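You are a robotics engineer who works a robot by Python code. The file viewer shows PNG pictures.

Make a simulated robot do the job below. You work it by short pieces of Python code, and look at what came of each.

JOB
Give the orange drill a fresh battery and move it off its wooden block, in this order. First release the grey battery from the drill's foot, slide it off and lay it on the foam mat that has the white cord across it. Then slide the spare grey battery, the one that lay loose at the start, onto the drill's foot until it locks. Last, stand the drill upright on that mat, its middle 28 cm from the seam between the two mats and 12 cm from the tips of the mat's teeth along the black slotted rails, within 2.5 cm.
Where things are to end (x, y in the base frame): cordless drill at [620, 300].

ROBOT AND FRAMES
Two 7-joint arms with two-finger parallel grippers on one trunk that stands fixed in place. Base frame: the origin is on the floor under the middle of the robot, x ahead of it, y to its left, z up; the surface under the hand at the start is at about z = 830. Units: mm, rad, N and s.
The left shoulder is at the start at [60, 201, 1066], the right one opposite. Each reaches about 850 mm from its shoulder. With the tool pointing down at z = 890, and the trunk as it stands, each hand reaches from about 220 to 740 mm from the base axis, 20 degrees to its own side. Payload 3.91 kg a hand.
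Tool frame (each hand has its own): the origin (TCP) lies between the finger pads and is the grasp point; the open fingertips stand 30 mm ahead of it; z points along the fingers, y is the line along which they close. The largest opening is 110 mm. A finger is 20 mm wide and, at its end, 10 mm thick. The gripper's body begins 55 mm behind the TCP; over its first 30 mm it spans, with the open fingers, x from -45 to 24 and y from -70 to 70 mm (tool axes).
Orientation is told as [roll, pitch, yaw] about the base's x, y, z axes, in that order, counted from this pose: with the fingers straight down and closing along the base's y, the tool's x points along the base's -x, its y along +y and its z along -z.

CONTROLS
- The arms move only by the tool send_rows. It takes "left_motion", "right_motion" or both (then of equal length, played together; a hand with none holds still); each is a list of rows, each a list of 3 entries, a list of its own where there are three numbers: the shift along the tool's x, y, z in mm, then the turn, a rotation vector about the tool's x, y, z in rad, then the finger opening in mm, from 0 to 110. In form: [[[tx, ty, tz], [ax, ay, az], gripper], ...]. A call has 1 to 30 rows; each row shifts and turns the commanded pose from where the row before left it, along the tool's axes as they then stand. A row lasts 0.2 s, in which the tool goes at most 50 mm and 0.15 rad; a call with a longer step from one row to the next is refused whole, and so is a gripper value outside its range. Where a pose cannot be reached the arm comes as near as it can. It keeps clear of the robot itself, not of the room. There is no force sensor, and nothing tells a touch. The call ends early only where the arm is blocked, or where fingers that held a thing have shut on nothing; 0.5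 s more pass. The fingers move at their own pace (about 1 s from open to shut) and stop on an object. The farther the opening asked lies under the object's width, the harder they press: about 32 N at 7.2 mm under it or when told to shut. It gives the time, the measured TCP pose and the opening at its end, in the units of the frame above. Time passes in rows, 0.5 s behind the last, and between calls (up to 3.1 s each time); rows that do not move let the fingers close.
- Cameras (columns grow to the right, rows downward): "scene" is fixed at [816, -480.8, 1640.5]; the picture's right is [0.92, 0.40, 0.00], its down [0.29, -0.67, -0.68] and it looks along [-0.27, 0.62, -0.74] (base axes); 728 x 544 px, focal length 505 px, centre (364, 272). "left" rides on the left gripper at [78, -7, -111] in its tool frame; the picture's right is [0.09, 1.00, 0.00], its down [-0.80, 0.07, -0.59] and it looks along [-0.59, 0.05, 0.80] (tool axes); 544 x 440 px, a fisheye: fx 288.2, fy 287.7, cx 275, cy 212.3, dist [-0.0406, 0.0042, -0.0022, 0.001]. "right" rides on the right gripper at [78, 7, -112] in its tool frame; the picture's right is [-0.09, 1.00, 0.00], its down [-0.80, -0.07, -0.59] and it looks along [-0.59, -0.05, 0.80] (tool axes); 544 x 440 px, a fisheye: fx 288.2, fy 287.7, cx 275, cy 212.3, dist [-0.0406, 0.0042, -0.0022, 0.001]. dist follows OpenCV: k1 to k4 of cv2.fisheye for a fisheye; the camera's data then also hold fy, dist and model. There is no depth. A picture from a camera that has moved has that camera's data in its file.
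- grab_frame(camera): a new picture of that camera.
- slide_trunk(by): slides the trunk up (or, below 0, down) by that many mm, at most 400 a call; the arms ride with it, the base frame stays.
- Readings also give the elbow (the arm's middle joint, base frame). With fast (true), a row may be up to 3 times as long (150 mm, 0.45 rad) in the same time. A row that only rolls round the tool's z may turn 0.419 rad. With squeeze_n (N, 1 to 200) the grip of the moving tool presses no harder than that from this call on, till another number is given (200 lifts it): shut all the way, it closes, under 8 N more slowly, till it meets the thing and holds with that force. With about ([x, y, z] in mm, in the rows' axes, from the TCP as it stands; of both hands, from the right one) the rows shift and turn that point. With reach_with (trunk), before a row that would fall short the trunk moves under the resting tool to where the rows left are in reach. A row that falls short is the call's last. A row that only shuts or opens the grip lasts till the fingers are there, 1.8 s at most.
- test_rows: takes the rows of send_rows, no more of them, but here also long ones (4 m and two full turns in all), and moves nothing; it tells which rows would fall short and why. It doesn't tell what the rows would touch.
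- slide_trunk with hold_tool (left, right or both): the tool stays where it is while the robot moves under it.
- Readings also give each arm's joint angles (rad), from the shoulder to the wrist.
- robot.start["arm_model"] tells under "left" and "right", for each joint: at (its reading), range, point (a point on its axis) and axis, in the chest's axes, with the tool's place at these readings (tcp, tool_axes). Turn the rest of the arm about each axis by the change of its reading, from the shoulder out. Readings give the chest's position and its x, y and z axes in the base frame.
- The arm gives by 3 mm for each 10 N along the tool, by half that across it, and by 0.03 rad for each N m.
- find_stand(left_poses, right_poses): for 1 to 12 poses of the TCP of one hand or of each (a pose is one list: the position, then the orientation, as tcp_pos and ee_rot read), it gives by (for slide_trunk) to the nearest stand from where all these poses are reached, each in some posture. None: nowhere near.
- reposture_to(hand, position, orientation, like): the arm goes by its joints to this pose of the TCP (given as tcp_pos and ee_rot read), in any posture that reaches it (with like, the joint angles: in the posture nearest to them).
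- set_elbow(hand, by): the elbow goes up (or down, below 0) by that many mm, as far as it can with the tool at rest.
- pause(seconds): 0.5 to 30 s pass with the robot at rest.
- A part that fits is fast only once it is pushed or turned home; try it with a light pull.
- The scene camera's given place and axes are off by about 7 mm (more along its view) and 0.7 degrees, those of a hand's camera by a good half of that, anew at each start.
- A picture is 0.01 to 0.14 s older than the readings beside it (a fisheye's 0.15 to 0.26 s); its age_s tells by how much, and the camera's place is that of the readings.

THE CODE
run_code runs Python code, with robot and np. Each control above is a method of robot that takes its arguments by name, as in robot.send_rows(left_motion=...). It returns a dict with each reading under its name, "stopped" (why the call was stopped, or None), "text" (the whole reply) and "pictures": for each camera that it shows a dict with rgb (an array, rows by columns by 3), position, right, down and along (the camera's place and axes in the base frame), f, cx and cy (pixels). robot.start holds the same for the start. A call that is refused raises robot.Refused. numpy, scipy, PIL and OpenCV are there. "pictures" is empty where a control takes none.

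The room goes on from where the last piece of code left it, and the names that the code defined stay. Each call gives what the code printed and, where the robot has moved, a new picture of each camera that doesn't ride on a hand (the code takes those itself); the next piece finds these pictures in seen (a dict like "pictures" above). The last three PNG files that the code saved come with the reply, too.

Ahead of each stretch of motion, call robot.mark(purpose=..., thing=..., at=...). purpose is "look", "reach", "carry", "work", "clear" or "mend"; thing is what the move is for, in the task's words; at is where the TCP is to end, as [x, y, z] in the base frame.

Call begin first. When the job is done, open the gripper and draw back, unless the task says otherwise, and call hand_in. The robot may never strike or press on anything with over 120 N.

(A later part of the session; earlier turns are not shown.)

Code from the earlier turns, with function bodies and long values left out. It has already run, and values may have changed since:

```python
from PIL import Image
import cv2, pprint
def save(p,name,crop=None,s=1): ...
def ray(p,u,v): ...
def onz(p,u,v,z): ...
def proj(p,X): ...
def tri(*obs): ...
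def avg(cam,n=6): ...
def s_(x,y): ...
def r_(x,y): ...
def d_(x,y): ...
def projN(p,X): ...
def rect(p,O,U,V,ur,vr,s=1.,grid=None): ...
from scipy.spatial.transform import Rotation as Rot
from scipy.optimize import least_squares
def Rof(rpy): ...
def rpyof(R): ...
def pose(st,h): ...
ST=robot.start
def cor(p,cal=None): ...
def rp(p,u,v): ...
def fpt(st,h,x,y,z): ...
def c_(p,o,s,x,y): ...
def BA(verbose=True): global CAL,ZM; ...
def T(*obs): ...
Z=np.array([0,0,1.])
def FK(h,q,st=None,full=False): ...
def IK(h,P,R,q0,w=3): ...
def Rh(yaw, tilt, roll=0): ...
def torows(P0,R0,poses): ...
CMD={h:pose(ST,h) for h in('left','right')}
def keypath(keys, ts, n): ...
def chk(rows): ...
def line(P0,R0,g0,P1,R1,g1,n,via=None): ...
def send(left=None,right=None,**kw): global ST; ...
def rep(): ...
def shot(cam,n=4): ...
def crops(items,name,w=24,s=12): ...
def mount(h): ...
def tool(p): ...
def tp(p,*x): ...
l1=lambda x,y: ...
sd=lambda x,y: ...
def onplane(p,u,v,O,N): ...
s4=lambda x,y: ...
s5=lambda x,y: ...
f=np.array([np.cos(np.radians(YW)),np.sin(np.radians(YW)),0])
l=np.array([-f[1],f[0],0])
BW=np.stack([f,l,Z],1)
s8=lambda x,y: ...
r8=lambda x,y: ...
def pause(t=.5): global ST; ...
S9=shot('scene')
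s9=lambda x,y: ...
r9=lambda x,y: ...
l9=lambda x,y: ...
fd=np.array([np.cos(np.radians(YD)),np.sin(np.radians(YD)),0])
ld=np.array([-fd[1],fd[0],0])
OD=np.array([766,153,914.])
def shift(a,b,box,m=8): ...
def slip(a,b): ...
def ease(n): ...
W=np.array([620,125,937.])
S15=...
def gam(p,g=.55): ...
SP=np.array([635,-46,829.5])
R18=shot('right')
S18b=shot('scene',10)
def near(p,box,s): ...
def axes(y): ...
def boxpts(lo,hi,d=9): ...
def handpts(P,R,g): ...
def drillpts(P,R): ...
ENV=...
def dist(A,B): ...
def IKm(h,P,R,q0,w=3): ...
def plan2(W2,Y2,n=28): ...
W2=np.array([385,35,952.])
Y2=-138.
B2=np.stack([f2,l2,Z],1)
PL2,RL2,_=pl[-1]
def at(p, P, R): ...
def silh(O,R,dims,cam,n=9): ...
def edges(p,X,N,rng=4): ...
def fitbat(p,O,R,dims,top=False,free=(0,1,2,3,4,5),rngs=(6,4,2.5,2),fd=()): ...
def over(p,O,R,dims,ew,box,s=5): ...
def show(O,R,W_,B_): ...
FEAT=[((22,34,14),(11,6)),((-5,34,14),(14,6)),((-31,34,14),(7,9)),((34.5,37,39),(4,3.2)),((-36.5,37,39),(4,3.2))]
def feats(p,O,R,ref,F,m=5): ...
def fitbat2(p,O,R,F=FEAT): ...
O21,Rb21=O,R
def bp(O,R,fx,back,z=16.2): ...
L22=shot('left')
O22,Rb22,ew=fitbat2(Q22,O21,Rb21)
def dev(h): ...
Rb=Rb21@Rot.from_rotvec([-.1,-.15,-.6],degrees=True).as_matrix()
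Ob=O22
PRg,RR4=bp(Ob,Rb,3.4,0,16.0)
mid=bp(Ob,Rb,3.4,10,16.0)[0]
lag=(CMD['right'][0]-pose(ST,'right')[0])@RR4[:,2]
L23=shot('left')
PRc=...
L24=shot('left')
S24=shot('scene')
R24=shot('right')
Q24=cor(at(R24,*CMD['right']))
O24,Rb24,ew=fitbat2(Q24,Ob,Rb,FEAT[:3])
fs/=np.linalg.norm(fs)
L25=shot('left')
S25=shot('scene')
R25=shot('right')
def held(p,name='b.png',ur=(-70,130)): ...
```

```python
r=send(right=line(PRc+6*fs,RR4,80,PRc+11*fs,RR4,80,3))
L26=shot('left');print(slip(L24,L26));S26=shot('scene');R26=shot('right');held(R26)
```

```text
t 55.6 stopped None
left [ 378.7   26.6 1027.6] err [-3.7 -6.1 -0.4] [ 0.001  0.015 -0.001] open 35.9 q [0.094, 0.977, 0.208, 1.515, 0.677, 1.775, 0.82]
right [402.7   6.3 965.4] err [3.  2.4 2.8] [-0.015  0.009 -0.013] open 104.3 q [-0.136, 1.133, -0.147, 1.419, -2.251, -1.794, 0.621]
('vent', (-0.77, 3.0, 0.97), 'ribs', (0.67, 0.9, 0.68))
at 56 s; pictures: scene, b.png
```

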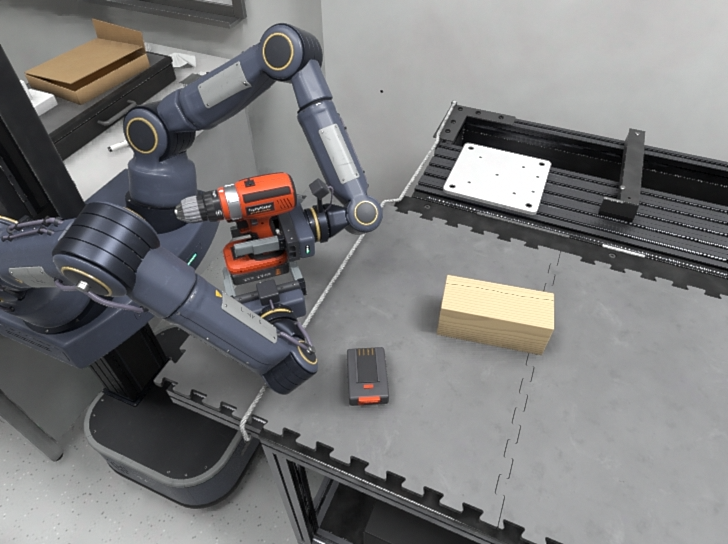

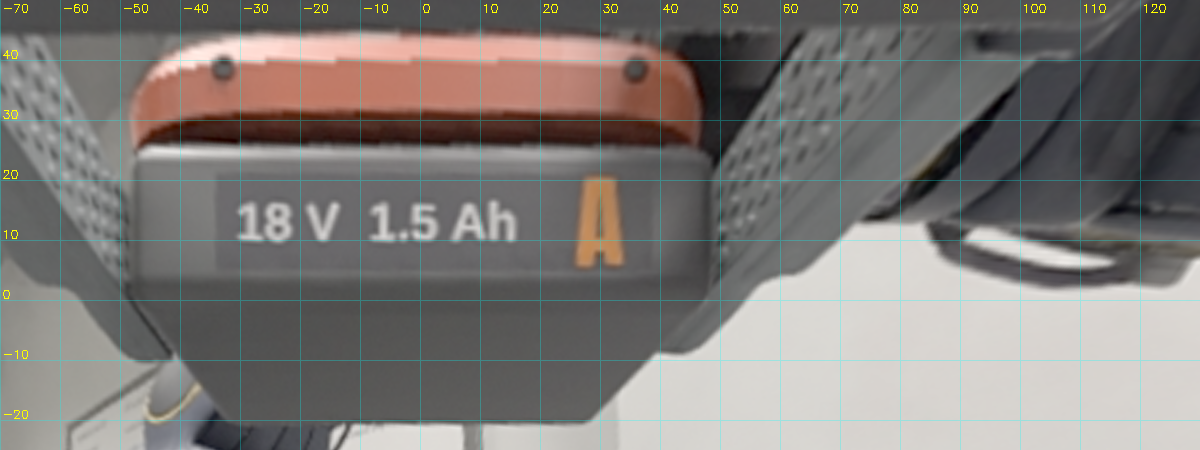

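```python
def scr(p):
    q=cor(at(p,PRc,RR4));return {'rgb':rect(q,O24+Rb24[:,1]*34,-Rb24[:,0],Rb24[:,2],(-70,130),(-25,50),6)}
A=scr(R24)
for p in(R25,R26):
    Bq=scr(p);print([np.round(np.array(shift(A,Bq,b,12)[:2])/6,2) for b in((200,50,245,90),(612,50,657,90),(230,190,520,250),(570,170,630,275))])
ims=[np.array(Image.fromarray(np.uint8(gam(p,.5)['rgb'])).crop((130,130,430,265)).resize((1350,608),Image.BICUBIC).rotate(180)) for p in(R18,R26)]
Image.fromarray(np.vstack(ims)).save('a.png')
# the label on the foot, from several scene pictures
ims=[rect(cor(S15),W+50*Z,l,-f,(-25,25),(-55,-10),8),rect(cor(S18b),W+50*Z,l,-f,(-25,25),(-55,-10),8),rect(cor(S9),OD+50*Z,ld,-fd,(-25,25),(-55,-10),8)]
Image.fromarray(np.hstack(ims)).save('b.png')
```

```text
[array([0.1 , 0.03]), array([ 0.09, -0.03]), array([ 0.02, -0.  ]), array([ 0.01, -0.  ])]
[array([0.27, 0.03]), array([0.22, 0.02]), array([ 0.03, -0.  ]), array([ 0.03, -0.01])]
at 56 s; pictures: a.png, b.png
```

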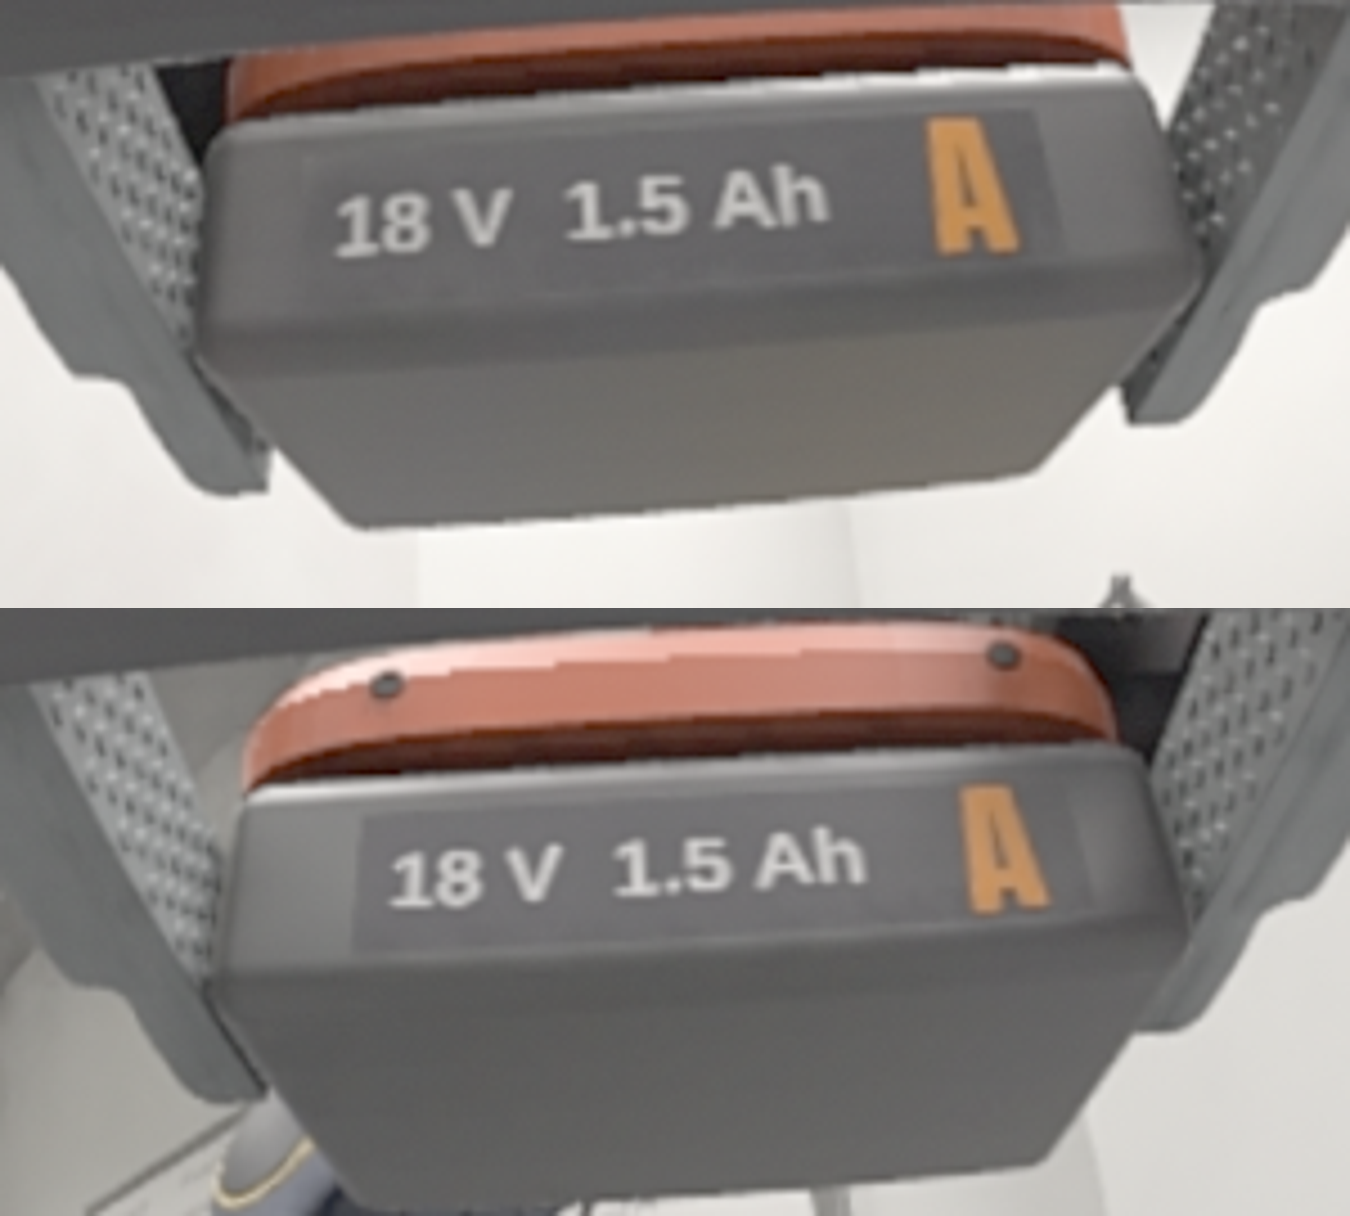

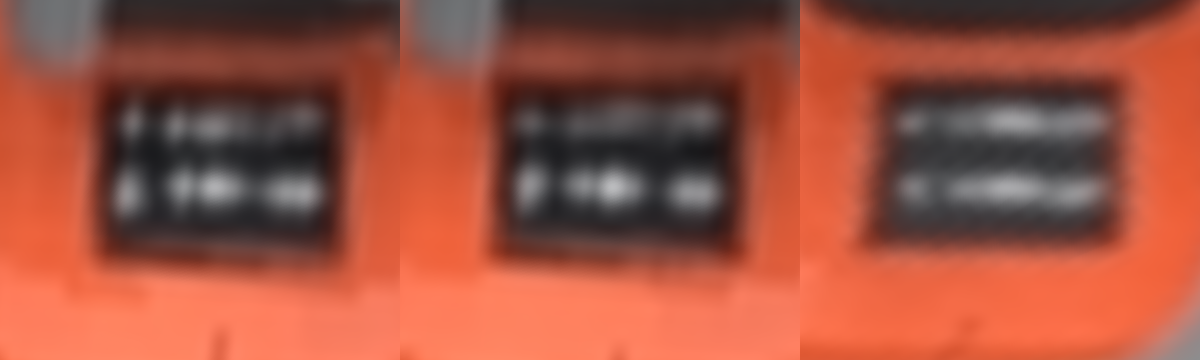

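```python
r=send(right=line(PRc+11*fs,RR4,80,PRc+15*fs,RR4,80,3))
L27=shot('left');print(slip(L24,L27));S27=shot('scene');R27=shot('right');held(R27)
Bq=scr(R27);print([np.round(np.array(shift(A,Bq,b,12)[:2])/6,2) for b in((200,50,245,90),(612,50,657,90),(230,190,520,250),(570,170,630,275))])
```

```text
t 56.4 stopped None
left [ 378.9   26.  1026.9] err [-3.5 -6.7 -1.1] [ 0.     0.016 -0.001] open 35.9 q [0.093, 0.977, 0.209, 1.52, 0.679, 1.772, 0.82]
right [400.7   3.  964.2] err [3.9 1.9 1.6] [-0.018  0.014 -0.022] open 104.4 q [-0.134, 1.124, -0.152, 1.436, -2.25, -1.787, 0.62]
('vent', (-1.55, 6.02, 0.96), 'ribs', (-0.1, 1.2, 0.56))
[array([0.44, 0.02]), array([0.38, 0.08]), array([ 0.05, -0.  ]), array([ 0.05, -0.  ])]
at 56 s; pictures: scene, b.png
```

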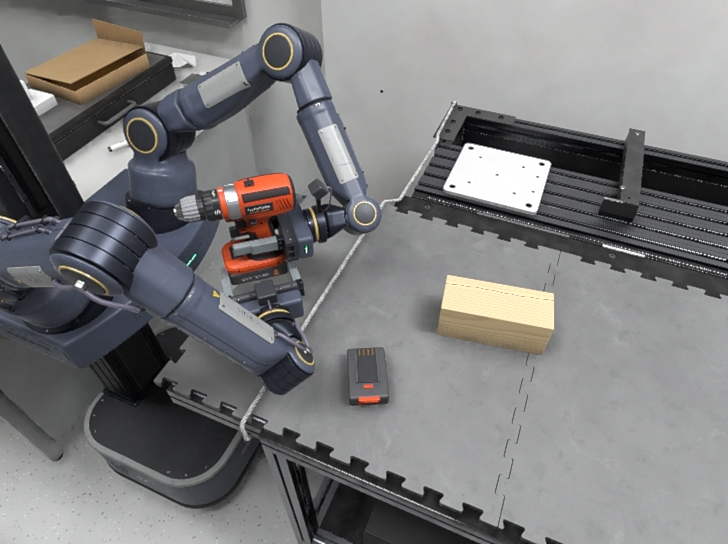

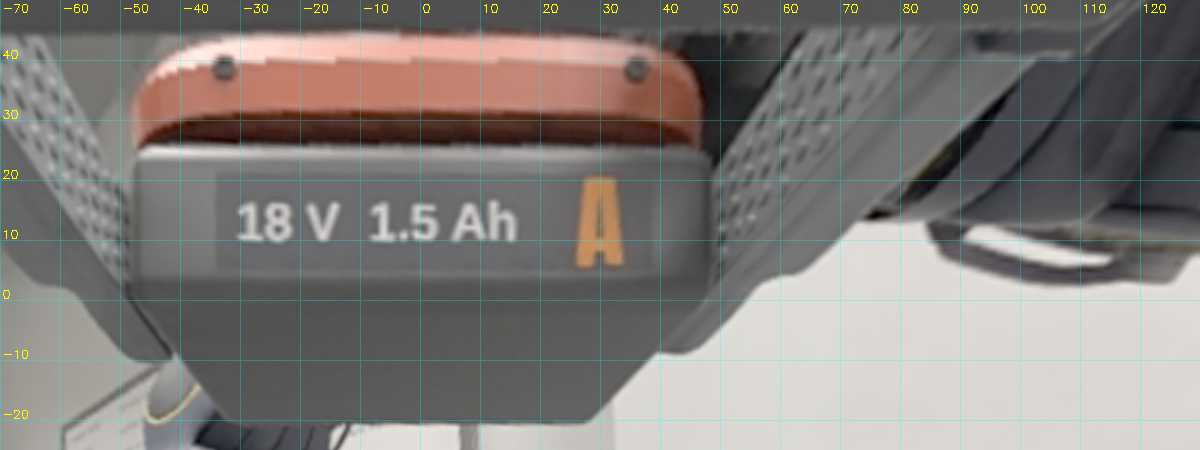

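```python
def sl(p,m=12):
    Bq=scr(p);return [np.round(np.array(shift(A,Bq,b,m)[:2])/6,2) for b in((200,50,245,90),(612,50,657,90),(230,190,520,250))]
pause(1.0)
L28=shot('left');print(slip(L24,L28));S28=shot('scene');R28=shot('right');held(R28);print(sl(R28))
```

```text
t 57.4
left [ 379.    26.  1026.9] err [-3.4 -6.7 -1.1] [-0.     0.017 -0.003] open 35.8 q [0.093, 0.977, 0.209, 1.52, 0.679, 1.772, 0.82]
right [400.7   2.9 964.2] err [3.9 1.8 1.6] [-0.021  0.016 -0.026] open 104.4 q [-0.134, 1.124, -0.152, 1.436, -2.25, -1.787, 0.62]
('vent', (-1.2, 8.98, 0.95), 'ribs', (0.74, 1.7, 0.47))
[array([ 0.56, -0.1 ]), array([0.42, 0.07]), array([ 0.  , -0.16])]
at 57 s; pictures: scene, b.png
```

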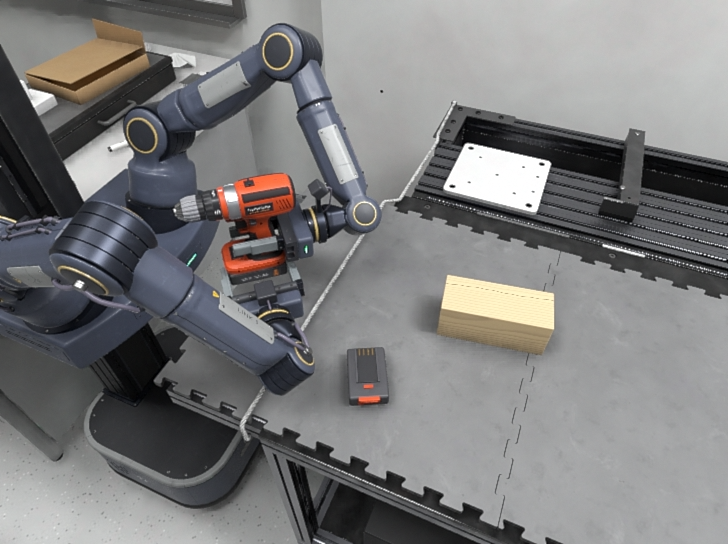

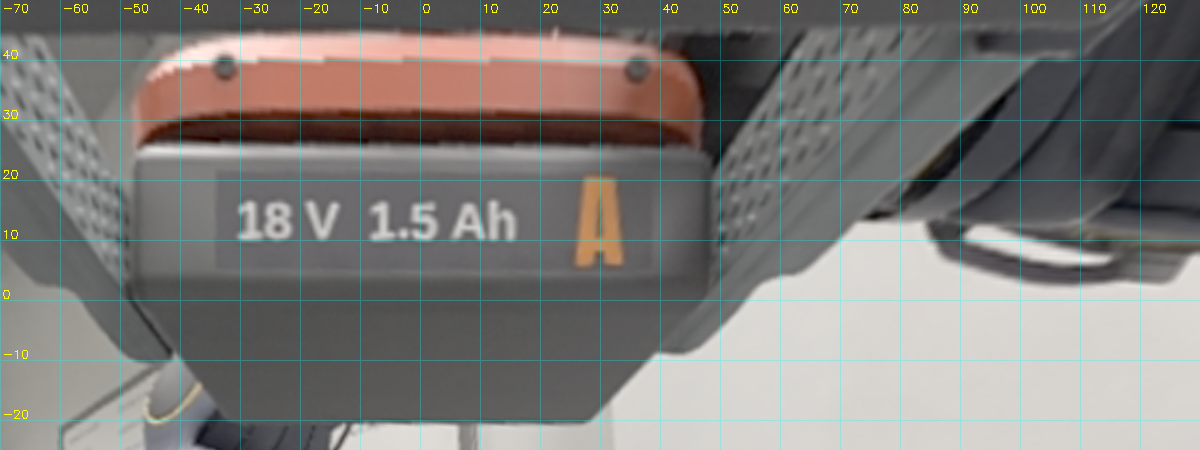

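```python
def relrot(a,b,mask):
    ga=cv2.equalizeHist(np.uint8(a['rgb'].mean(2)));gb=cv2.equalizeHist(np.uint8(b['rgb'].mean(2)))
    p0=cv2.goodFeaturesToTrack(ga,200,.02,5,mask=mask);p1,st,er=cv2.calcOpticalFlowPyrLK(ga,gb,p0,None,winSize=(13,13),maxLevel=2)
    ok=st.ravel()>0;p0=p0[ok,0];p1=p1[ok,0]
    d0=np.array([ray(a,*u)[1] for u in p0]);d1=np.array([ray(a,*u)[1] for u in p1])
    s=least_squares(lambda v:(Rot.from_rotvec(v).apply(d1)-d0).ravel()*288,np.zeros(3),loss='cauchy',f_scale=.3);return s.x@B2,len(p0)
mR=np.zeros((440,544),np.uint8);mR[0:130,20:300]=255;mR[130:230,10:110]=255
mL=np.zeros((440,544),np.uint8);mL[20:200,60:115]=255;mL[130:190,110:170]=255;mL[10:130,500:540]=255;mL[250:400,490:540]=255
for a,b,S in((L25,R25,S25),(L26,R26,S26),(L27,R27,S27),(L28,R28,S28)):
    rl,n1=relrot(L24,a,mL);rr,n2=relrot(R24,b,mR);s_=sl(b)
    print(rl.round(4),rr.round(4),n1,n2,'F',round(-(rl[1]+rr[1])/.03/.06,1),'shift',round((s_[0][0]+s_[1][0])/2-s_[2][0],2),'wrist px',shift(S24,S,(295,180,385,235)),shift(S24,S,(255,280,305,330)))
save(R28,'r.png',None,2)
Image.fromarray(rect(gam(cor(S28),.8),O24+Rb24[:,2]*25+9*fs,-Rb24[:,0],-Rb24[:,1],(-90,90),(-80,60),6,10)).save('s.png')
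```

```text
[-0.    -0.005 -0.004] [-0.    -0.001 -0.002] 109 87 F 3.5 shift 0.08 wrist px (-1.14, 0.89, 0.98) (-2.37, 0.54, 0.95)
[-0.003 -0.008 -0.007] [-0.002 -0.006 -0.004] 109 87 F 7.7 shift 0.22 wrist px (-2.14, 1.89, 0.97) (-4.58, 1.55, 0.94)
[-0.002 -0.011 -0.01 ] [-0.001 -0.008 -0.006] 109 87 F 11.0 shift 0.36 wrist px (-3.33, 2.27, 0.94) (-7.11, 1.97, 0.97)
[-0.002 -0.012 -0.011] [-0.002 -0.009 -0.007] 109 86 F 11.8 shift 0.49 wrist px (-3.49, 2.47, 0.93) (-7.34, 2.15, 0.96)
at 57 s; pictures: r.png, s.png
```

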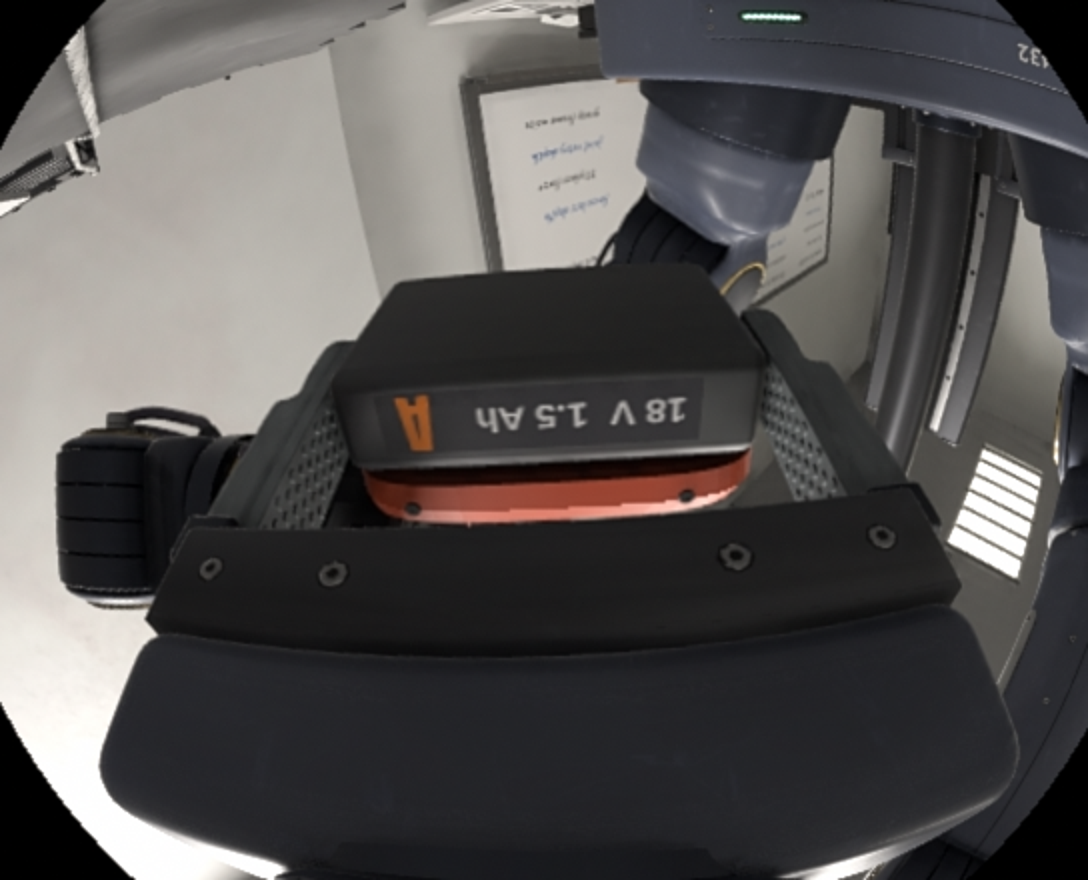

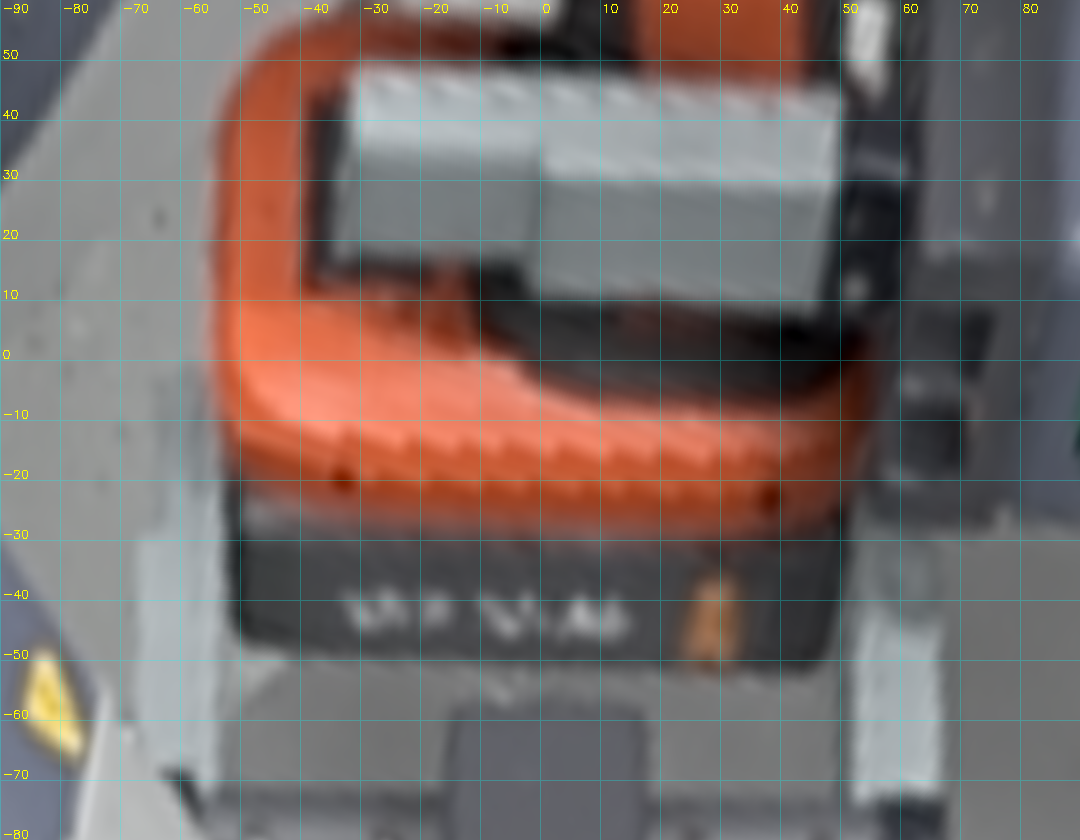

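```python
robot.mark(purpose='work',thing='grey battery on the drill',at=(PRc-8*fs).round().tolist())
ps=line(PRc+15*fs,RR4,80,PRc-8*fs,RR4,80,6)
r=send(right=ps+ps[-1:])
L29=shot('left');print(slip(L24,L29));S29=shot('scene');R29=shot('right');held(R29);print(sl(R29),shift(S24,S29,(295,180,385,235)))
```

```text
t 58.9 stopped None
left [ 388.1   33.4 1027.4] err [ 5.7  0.7 -0.6] [0.014 0.002 0.015] open 35.8 q [0.103, 0.972, 0.199, 1.496, 0.672, 1.78, 0.827]
right [411.8  15.2 964.2] err [-1.6 -1.8  1.7] [ 0.004 -0.014  0.006] open 104.3 q [-0.145, 1.162, -0.134, 1.354, -2.251, -1.812, 0.628]
('vent', (2.84, 1.96, 0.98), 'ribs', (0.2, 0.06, 0.8))
[array([-0.  , -0.06]), array([-0.  , -0.03]), array([-0.08, -0.17])] (2.13, -1.27, 0.97)
at 59 s; pictures: scene, b.png
```

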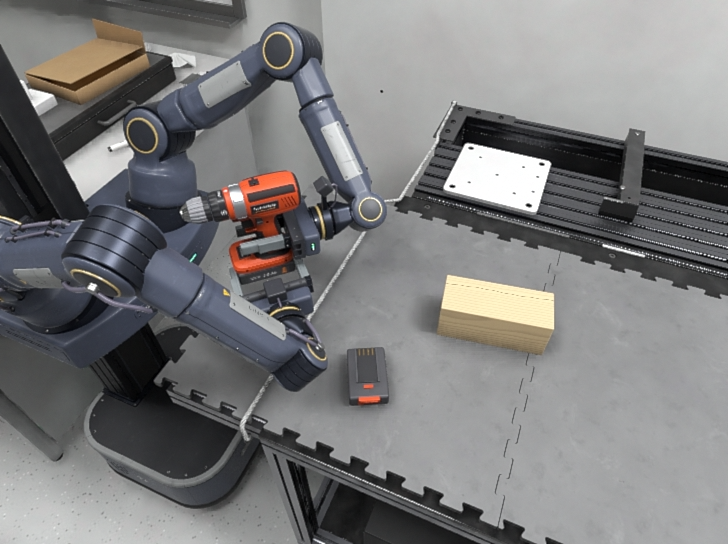

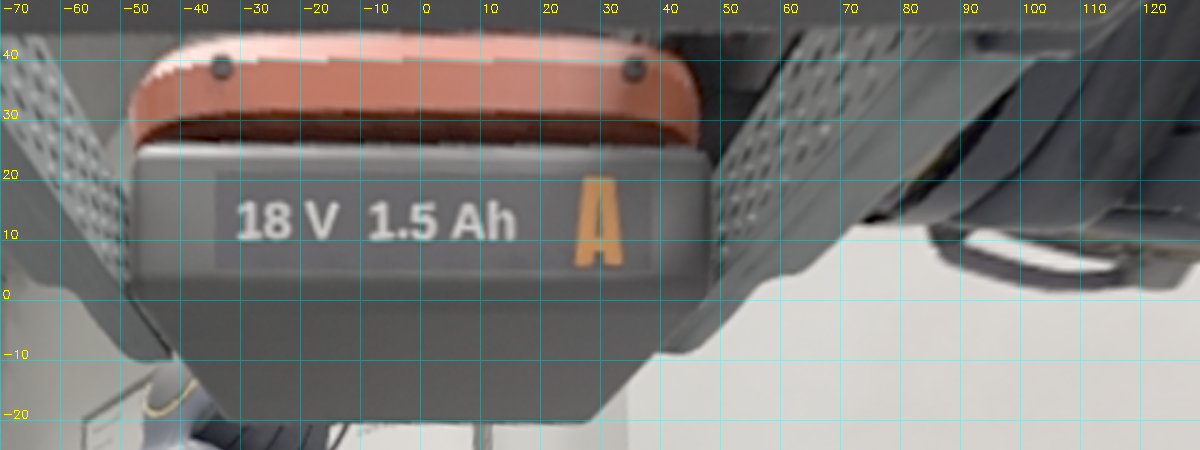

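```python
robot.mark(purpose='work',thing='grey battery on the drill',at=(PRc+85*fs).round().tolist())
ps=line(PRc-8*fs,RR4,80,PRc+19*fs+2*Z,RR4,80,6)
r=send(right=ps+ps[-1:])
L30=shot('left');print(slip(L24,L30));S30=shot('scene');R30=shot('right');held(R30);print(sl(R30),shift(S24,S30,(295,180,385,235)))
Image.fromarray(np.hstack([L24['rgb'],L30['rgb']]).astype(np.uint8)).save('l.png')
```

```text
t 61.0 stopped None
left [ 384.6   31.1 1029.1] err [ 2.2 -1.6  1.1] [0.004 0.001 0.005] open 35.8 q [0.099, 0.972, 0.204, 1.501, 0.672, 1.778, 0.819]
right [394.   -2.2 963.8] err [ 0.1 -0.6 -0.8] [-0.001 -0.003 -0.006] open 104.3 q [-0.129, 1.114, -0.152, 1.454, -2.274, -1.796, 0.583]
('vent', (-1.12, 8.2, 0.95), 'ribs', (-0.27, 1.29, 0.51))
[array([ 0.27, -1.64]), array([ 2.  , -0.47]), array([-0.06, -0.18])] (0.72, -0.49, 0.95)
at 61 s; pictures: scene, b.png, l.png
```

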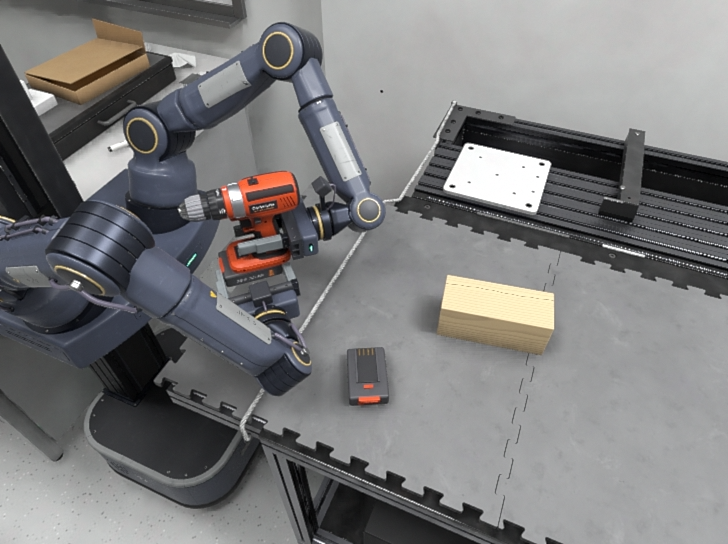

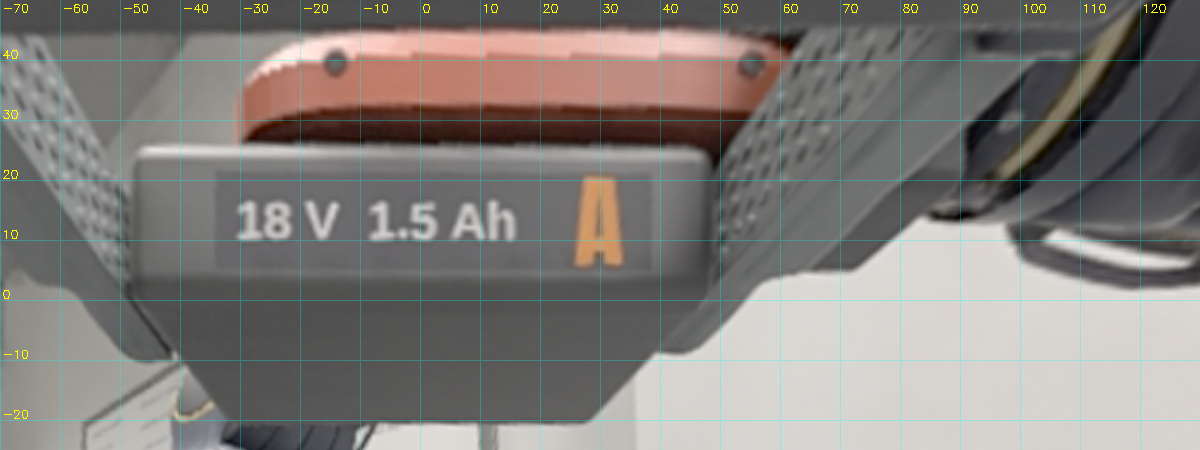

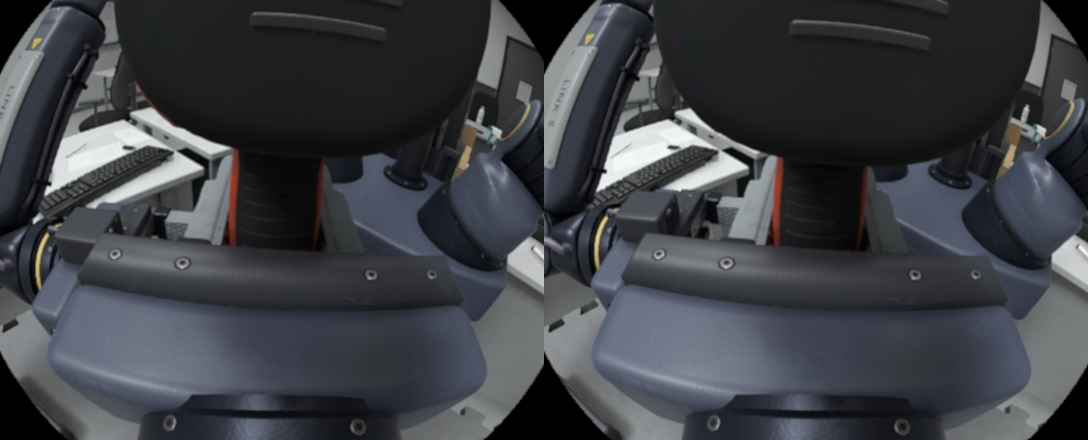

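```python
fs2=Rb24[:,0]
P1=CMD['right'][0].copy()
r=send(right=line(P1,RR4,80,P1+36*fs2-.7*Z,RR4,80,5))
L31=shot('left');print(slip(L24,L31));S31=shot('scene');R31=shot('right');held(R31);print(shift(S24,S31,(295,180,385,235)))
```

```text
t 62.5 stopped None
left [ 384.4   30.7 1028.9] err [ 2.  -2.   0.9] [0.003 0.001 0.007] open 35.8 q [0.099, 0.974, 0.206, 1.501, 0.672, 1.78, 0.819]
right [367.5 -27.5 964.9] err [-0.3 -1.   0.5] [-0.    -0.003 -0.003] open 104.3 q [-0.101, 1.054, -0.175, 1.578, -2.321, -1.778, 0.503]
('vent', (-1.05, 8.16, 0.95), 'ribs', (-0.25, 1.3, 0.51))
(0.54, -0.15, 0.96)
at 62 s; pictures: scene, b.png
```

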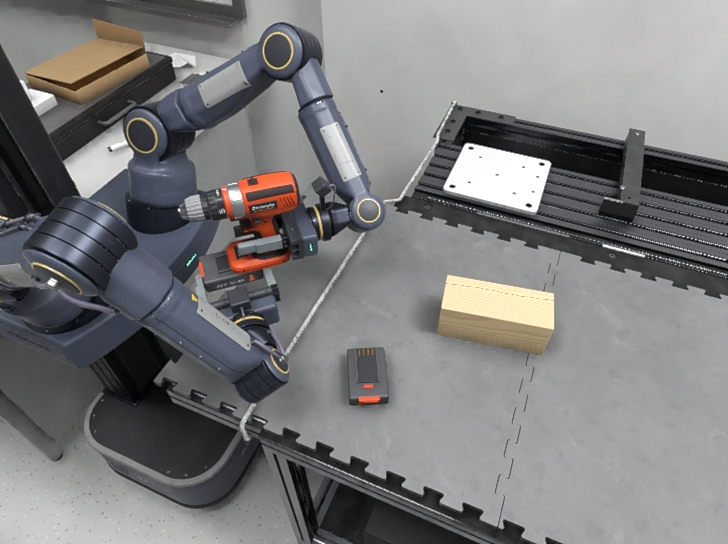

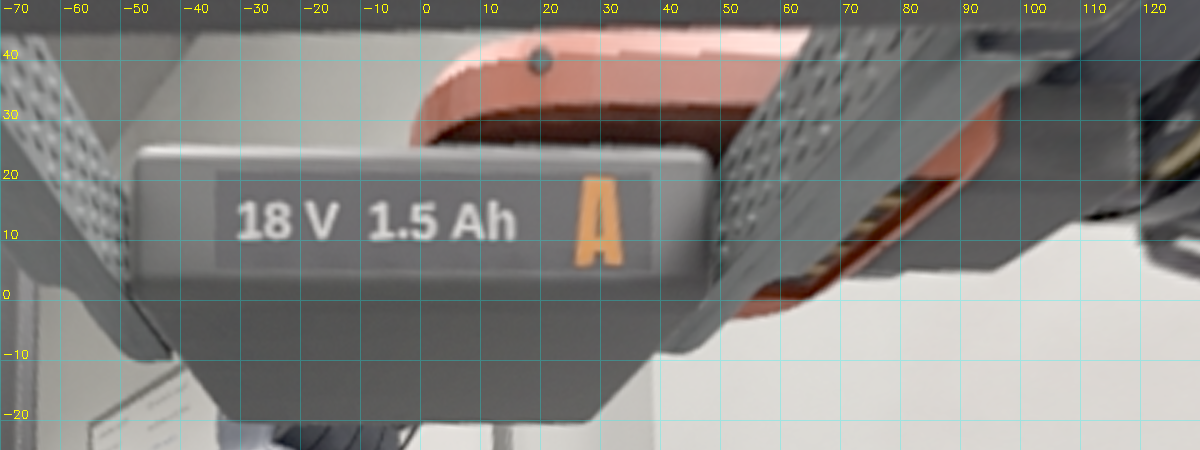

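```python
P1=CMD['right'][0].copy()
robot.mark(purpose='work',thing='grey battery on the drill',at=(P1+54*fs2).round().tolist())
r=send(right=line(P1,RR4,80,P1+54*fs2,RR4,80,6))
L32=shot('left');print(slip(L24,L32));S32=shot('scene');R32=shot('right');held(R32,ur=(-70,160))
# held battery in the tool frame
TB_R=RR4.T@Rb24;TB_P=RR4.T@(O24-PRc);print(TB_P,TB_R)
BAT=boxpts((-52,-34,0),(54,34,33))
def batpts(P,R): return P+R@TB_P+BAT@(R@TB_R).T
YL=30.;Rlay=Rh(YL,38,0);al,_=axes(YL)
Eloc=TB_P+TB_R@np.array([0,-34,0.])
E=np.array([806,-72,829.5])+34*al
Play=E-Rlay@Eloc;print('Play',Play,Rot.from_matrix(np.stack([axes(YL+90)[0],axes(YL+90)[1],Z],1).T@Rlay@TB_R).as_rotvec(degrees=True))
def ytr(R):
    z=R[:,2];y=np.degrees(np.arctan2(z[1],z[0]));t=np.degrees(np.arcsin(-z[2]));return y,t,Rot.from_matrix(Rh(y,t,0).T@R).as_rotvec(degrees=True)[2]
print(ytr(RR4),CMD['right'][0])
```

```text
t 64.1 stopped None
left [ 384.6   30.6 1029. ] err [ 2.2 -2.1  1. ] [0.002 0.001 0.005] open 35.8 q [0.099, 0.974, 0.206, 1.501, 0.672, 1.78, 0.819]
right [329.2 -63.8 965.2] err [ 0.5 -0.1  0.1] [-0.001 -0.002 -0.003] open 104.3 q [-0.054, 0.972, -0.215, 1.742, -2.405, -1.756, 0.394]
('vent', (-1.04, 8.16, 0.95), 'ribs', (-0.24, 1.29, 0.51))
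[13.999  0.162 31.384] [[-0.019  0.053 -0.998]
 [ 1.     0.009 -0.019]
 [ 0.008 -0.999 -0.053]]
Play [797.302 -76.873 879.346] [34.976 -0.887 -0.802]
(np.float64(134.02215345524712), np.float64(0.2437961921667735), np.float64(-0.34860098426448194)) [328.73  -63.685 965.114]
at 64 s; pictures: scene, b.png
```

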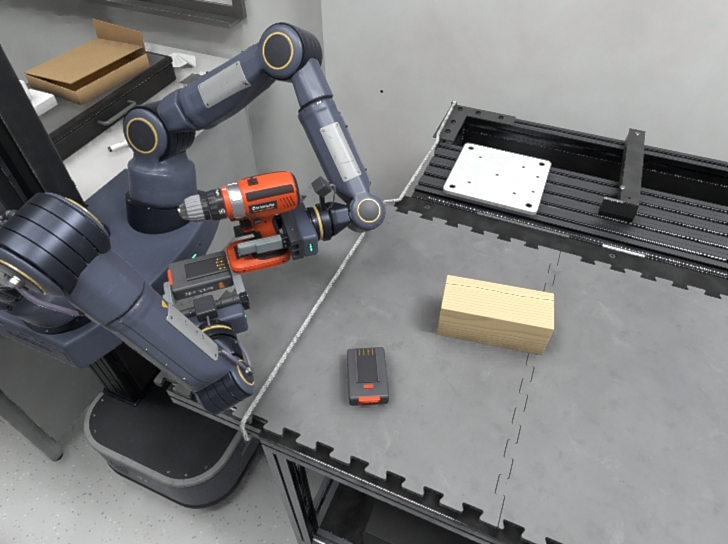

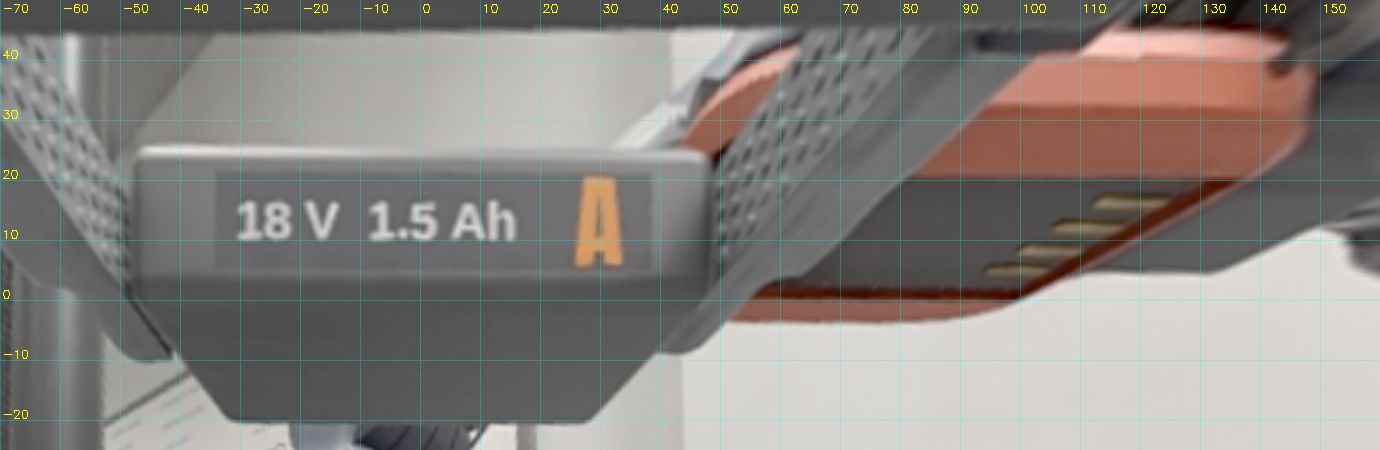

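```python
Od=O24+2.5*Z-1.0*fs2
TD_R=RL2.T@Rb24;TD_P=RL2.T@(Od-PL2);print(TD_P,TD_R)
def lefttool(O,Rd): R=Rd@TD_R.T;return O-R@TD_P,R
PLp,RLp=lefttool(SP-116*f+14*Z,BW);print(PLp,ytr(RLp))
Rlay=Rh(YL,38,0)@Rot.from_euler('z',-1.1,degrees=True).as_matrix()
print('level',(Rlay@TB_R)[:,0]);Play=E-Rlay@Eloc
n=28
yl=ytr(RLp)
pr=keypath([[*CMD['right'][0],*ytr(RR4),80],[385,-135,968,114,5,0,80],[560,-140,972,73,22,0,80],[760,-98,945,38,36,-1,80],[*(Play+14*Z),YL,38,-1.1,80]],[0,.2,.52,.85,1],n)
pl=keypath([[*PL2,Y2,-1.5,180,0],[392,48,1028,-134,-1.5,180,0],[480,105,1005,-102,-1,181,0],[*PLp,yl[0],yl[1],yl[2]%360,0]],[0,.17,.56,1],n)
ql=np.array(ST['left_joint angles']);qr=np.array(ST['right_joint angles'])
for i,(a,b) in enumerate(zip(pl,pr)):
    ql,el=IKm('left',a[0],a[1],ql);qr,er=IKm('right',b[0],b[1],qr)
    H=np.vstack([handpts(b[0],b[1],104),batpts(b[0],b[1])]);D=drillpts(a[0],a[1]);D=D[D[:,2]>D[:,2].min()+24]
    pts=FK('right',qr,full=True)[2];fa=np.linspace(pts[3],pts[5],12)
    print(i,dist(H,D),dist(H,handpts(a[0],a[1],36)),dist(H,ENV),dist(fa,D),round(H[:,2].min()),dist(D,ENV),'|',qr.round(2),round(er))
print(chk(torows(*CMD['left'],pl)),chk(torows(*CMD['right'],pr)))
print(robot.test_rows(left_motion=torows(*CMD['left'],pl),right_motion=torows(*CMD['right'],pr))['text'])
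Pend=Play-19*al-23.7*Z;H=handpts(Pend,Rlay,110);print(dist(H,ENV),H[:,2].min(),dist(handpts(Pend-45*Rlay[:,2],Rlay,110),ENV))
```

```text
[-76.961  -1.281  -6.434] [[-0.013 -0.048  0.999]
 [-0.028 -0.998 -0.048]
 [ 1.    -0.028  0.012]]
[580.205  50.232 920.381] (np.float64(-64.62015159696126), np.float64(-0.6785741262856833), np.float64(-177.243942193472))
level [-0.495  0.869 -0.005]
0 2 43 147 197 862 190 | [-0.03  0.97 -0.2   1.73 -2.41 -1.75  0.41] 0
1 5 44 156 207 863 191 | [ 0.    0.96 -0.19  1.73 -2.42 -1.75  0.41] 0
2 7 47 166 218 864 191 | [ 0.04  0.94 -0.19  1.73 -2.42 -1.75  0.42] 0
3 11 48 177 232 865 191 | [ 0.08  0.93 -0.19  1.73 -2.42 -1.74  0.42] 0
4 15 51 186 246 867 191 | [ 0.12  0.91 -0.19  1.72 -2.42 -1.74  0.43] 0
5 22 56 194 259 869 191 | [ 0.15  0.89 -0.19  1.71 -2.41 -1.73  0.45] 0
6 37 65 194 272 871 191 | [ 0.18  0.87 -0.19  1.7  -2.38 -1.71  0.46] 0
7 51 75 182 280 875 191 | [ 0.19  0.85 -0.2   1.69 -2.33 -1.68  0.48] 0
8 64 88 166 288 879 191 | [ 0.2   0.84 -0.2   1.68 -2.28 -1.63  0.51] 0
9 77 102 148 296 884 190 | [ 0.19  0.82 -0.21  1.67 -2.21 -1.57  0.55] 0
10 88 114 125 304 891 186 | [ 0.18  0.8  -0.22  1.66 -2.14 -1.49  0.59] 0
11 94 122 103 310 898 178 | [ 0.16  0.79 -0.23  1.64 -2.07 -1.4   0.64] 0
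12 98 126 85 313 906 166 | [ 0.13  0.78 -0.24  1.62 -2.   -1.29  0.7 ] 0
13 105 131 75 312 913 153 | [ 0.1   0.78 -0.25  1.59 -1.94 -1.19  0.76] 0
14 114 138 71 306 918 141 | [ 0.07  0.79 -0.26  1.55 -1.89 -1.09  0.82] 0
15 124 147 68 293 923 130 | [ 0.02  0.82 -0.27  1.49 -1.85 -0.98  0.9 ] 0
16 135 159 63 275 925 118 | [-0.03  0.86 -0.29  1.41 -1.82 -0.87  0.99] 0
17 131 163 57 253 919 107 | [-0.07  0.92 -0.31  1.32 -1.81 -0.77  1.1 ] 0
18 125 169 58 230 913 96 | [-0.12  0.98 -0.34  1.23 -1.82 -0.69  1.22] 0
19 119 172 67 206 906 85 | [-0.16  1.04 -0.39  1.13 -1.84 -0.64  1.35] 0
20 111 169 74 185 900 73 | [-0.19  1.1  -0.43  1.05 -1.86 -0.6   1.46] 0
21 101 163 79 167 894 62 | [-0.21  1.15 -0.46  0.99 -1.87 -0.57  1.55] 0
22 90 155 70 151 885 51 | [-0.23  1.19 -0.49  0.94 -1.88 -0.55  1.62] 0
23 81 148 60 136 874 41 | [-0.23  1.24 -0.51  0.89 -1.89 -0.53  1.68] 0
24 72 141 51 124 864 32 | [-0.23  1.27 -0.52  0.86 -1.89 -0.51  1.72] 0
25 65 135 44 113 855 24 | [-0.24  1.3  -0.53  0.83 -1.9  -0.5   1.75] 0
26 60 130 38 105 848 19 | [-0.24  1.33 -0.54  0.81 -1.9  -0.48  1.77] 0
27 56 127 34 99 843 15 | [-0.24  1.34 -0.54  0.79 -1.9  -0.48  1.78] 0
(np.float64(16.444055036834488), np.float64(0.08610281341510885)) (np.float64(34.880037703683556), np.float64(0.12785969114116422))
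every row is in reach
11 828.2344125200069 29
at 64 s; pictures: scene
```

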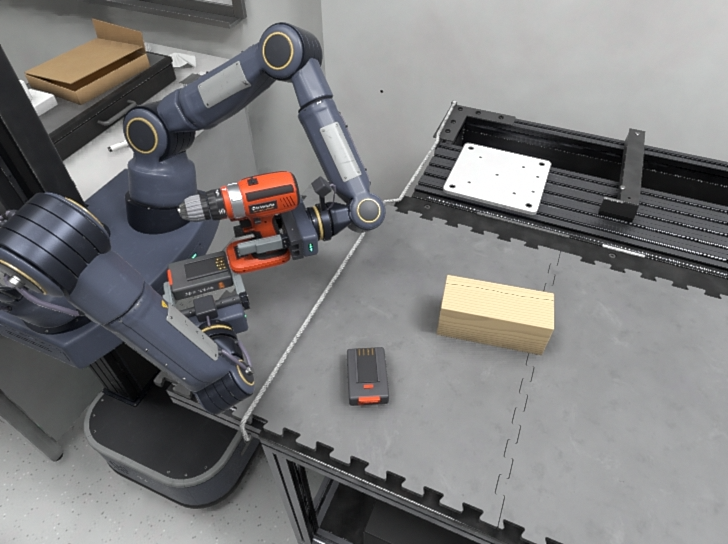

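```python
Rlay=Rh(YL,35,-.8);E=np.array([810,-78,829.5])+34*al;Play=E-Rlay@Eloc;print(Play,(Rlay@TB_R)[:,0])
pr=keypath([[*CMD['right'][0],*ytr(RR4),80],[378,-137,966,115,5,0,80],[560,-142,972,73,21,0,80],[762,-102,945,38,33,-.7,80],[*(Play+10*Z),YL,35,-.8,80]],[0,.2,.52,.85,1],n)
robot.mark(purpose='carry',thing='old grey battery',at=Play.round().tolist())
r=send(left=pl+pl[-1:],right=pr+pr[-1:])
L33=shot('left');print(slip(L32,L33));S33=shot('scene');R33=shot('right');held(R33,ur=(-100,100));save(R33,'r.png',None,2);save(gam(S33,.8),'s.png',(310,240,530,480),4.5)
```

```text
[799.008 -84.    876.974] [-0.492  0.871 -0.   ]
t 70.2 stopped None
left [581.5  50.2 920.2] err [ 1.3 -0.  -0.2] [ 0.002 -0.001  0.008] open 35.8 q [0.375, 1.121, 0.267, 1.593, 1.531, 0.988, 0.251]
right [799.4 -84.2 887.5] err [ 0.4 -0.2  0.5] [0.003 0.002 0.002] open 104.3 q [-0.22, 1.337, -0.539, 0.831, -1.702, -0.475, 1.587]
('vent', (1.1, -0.02, 0.88), 'ribs', (0.7, 0.0, 0.69))
at 70 s; pictures: scene, b.png, r.png, s.png
```

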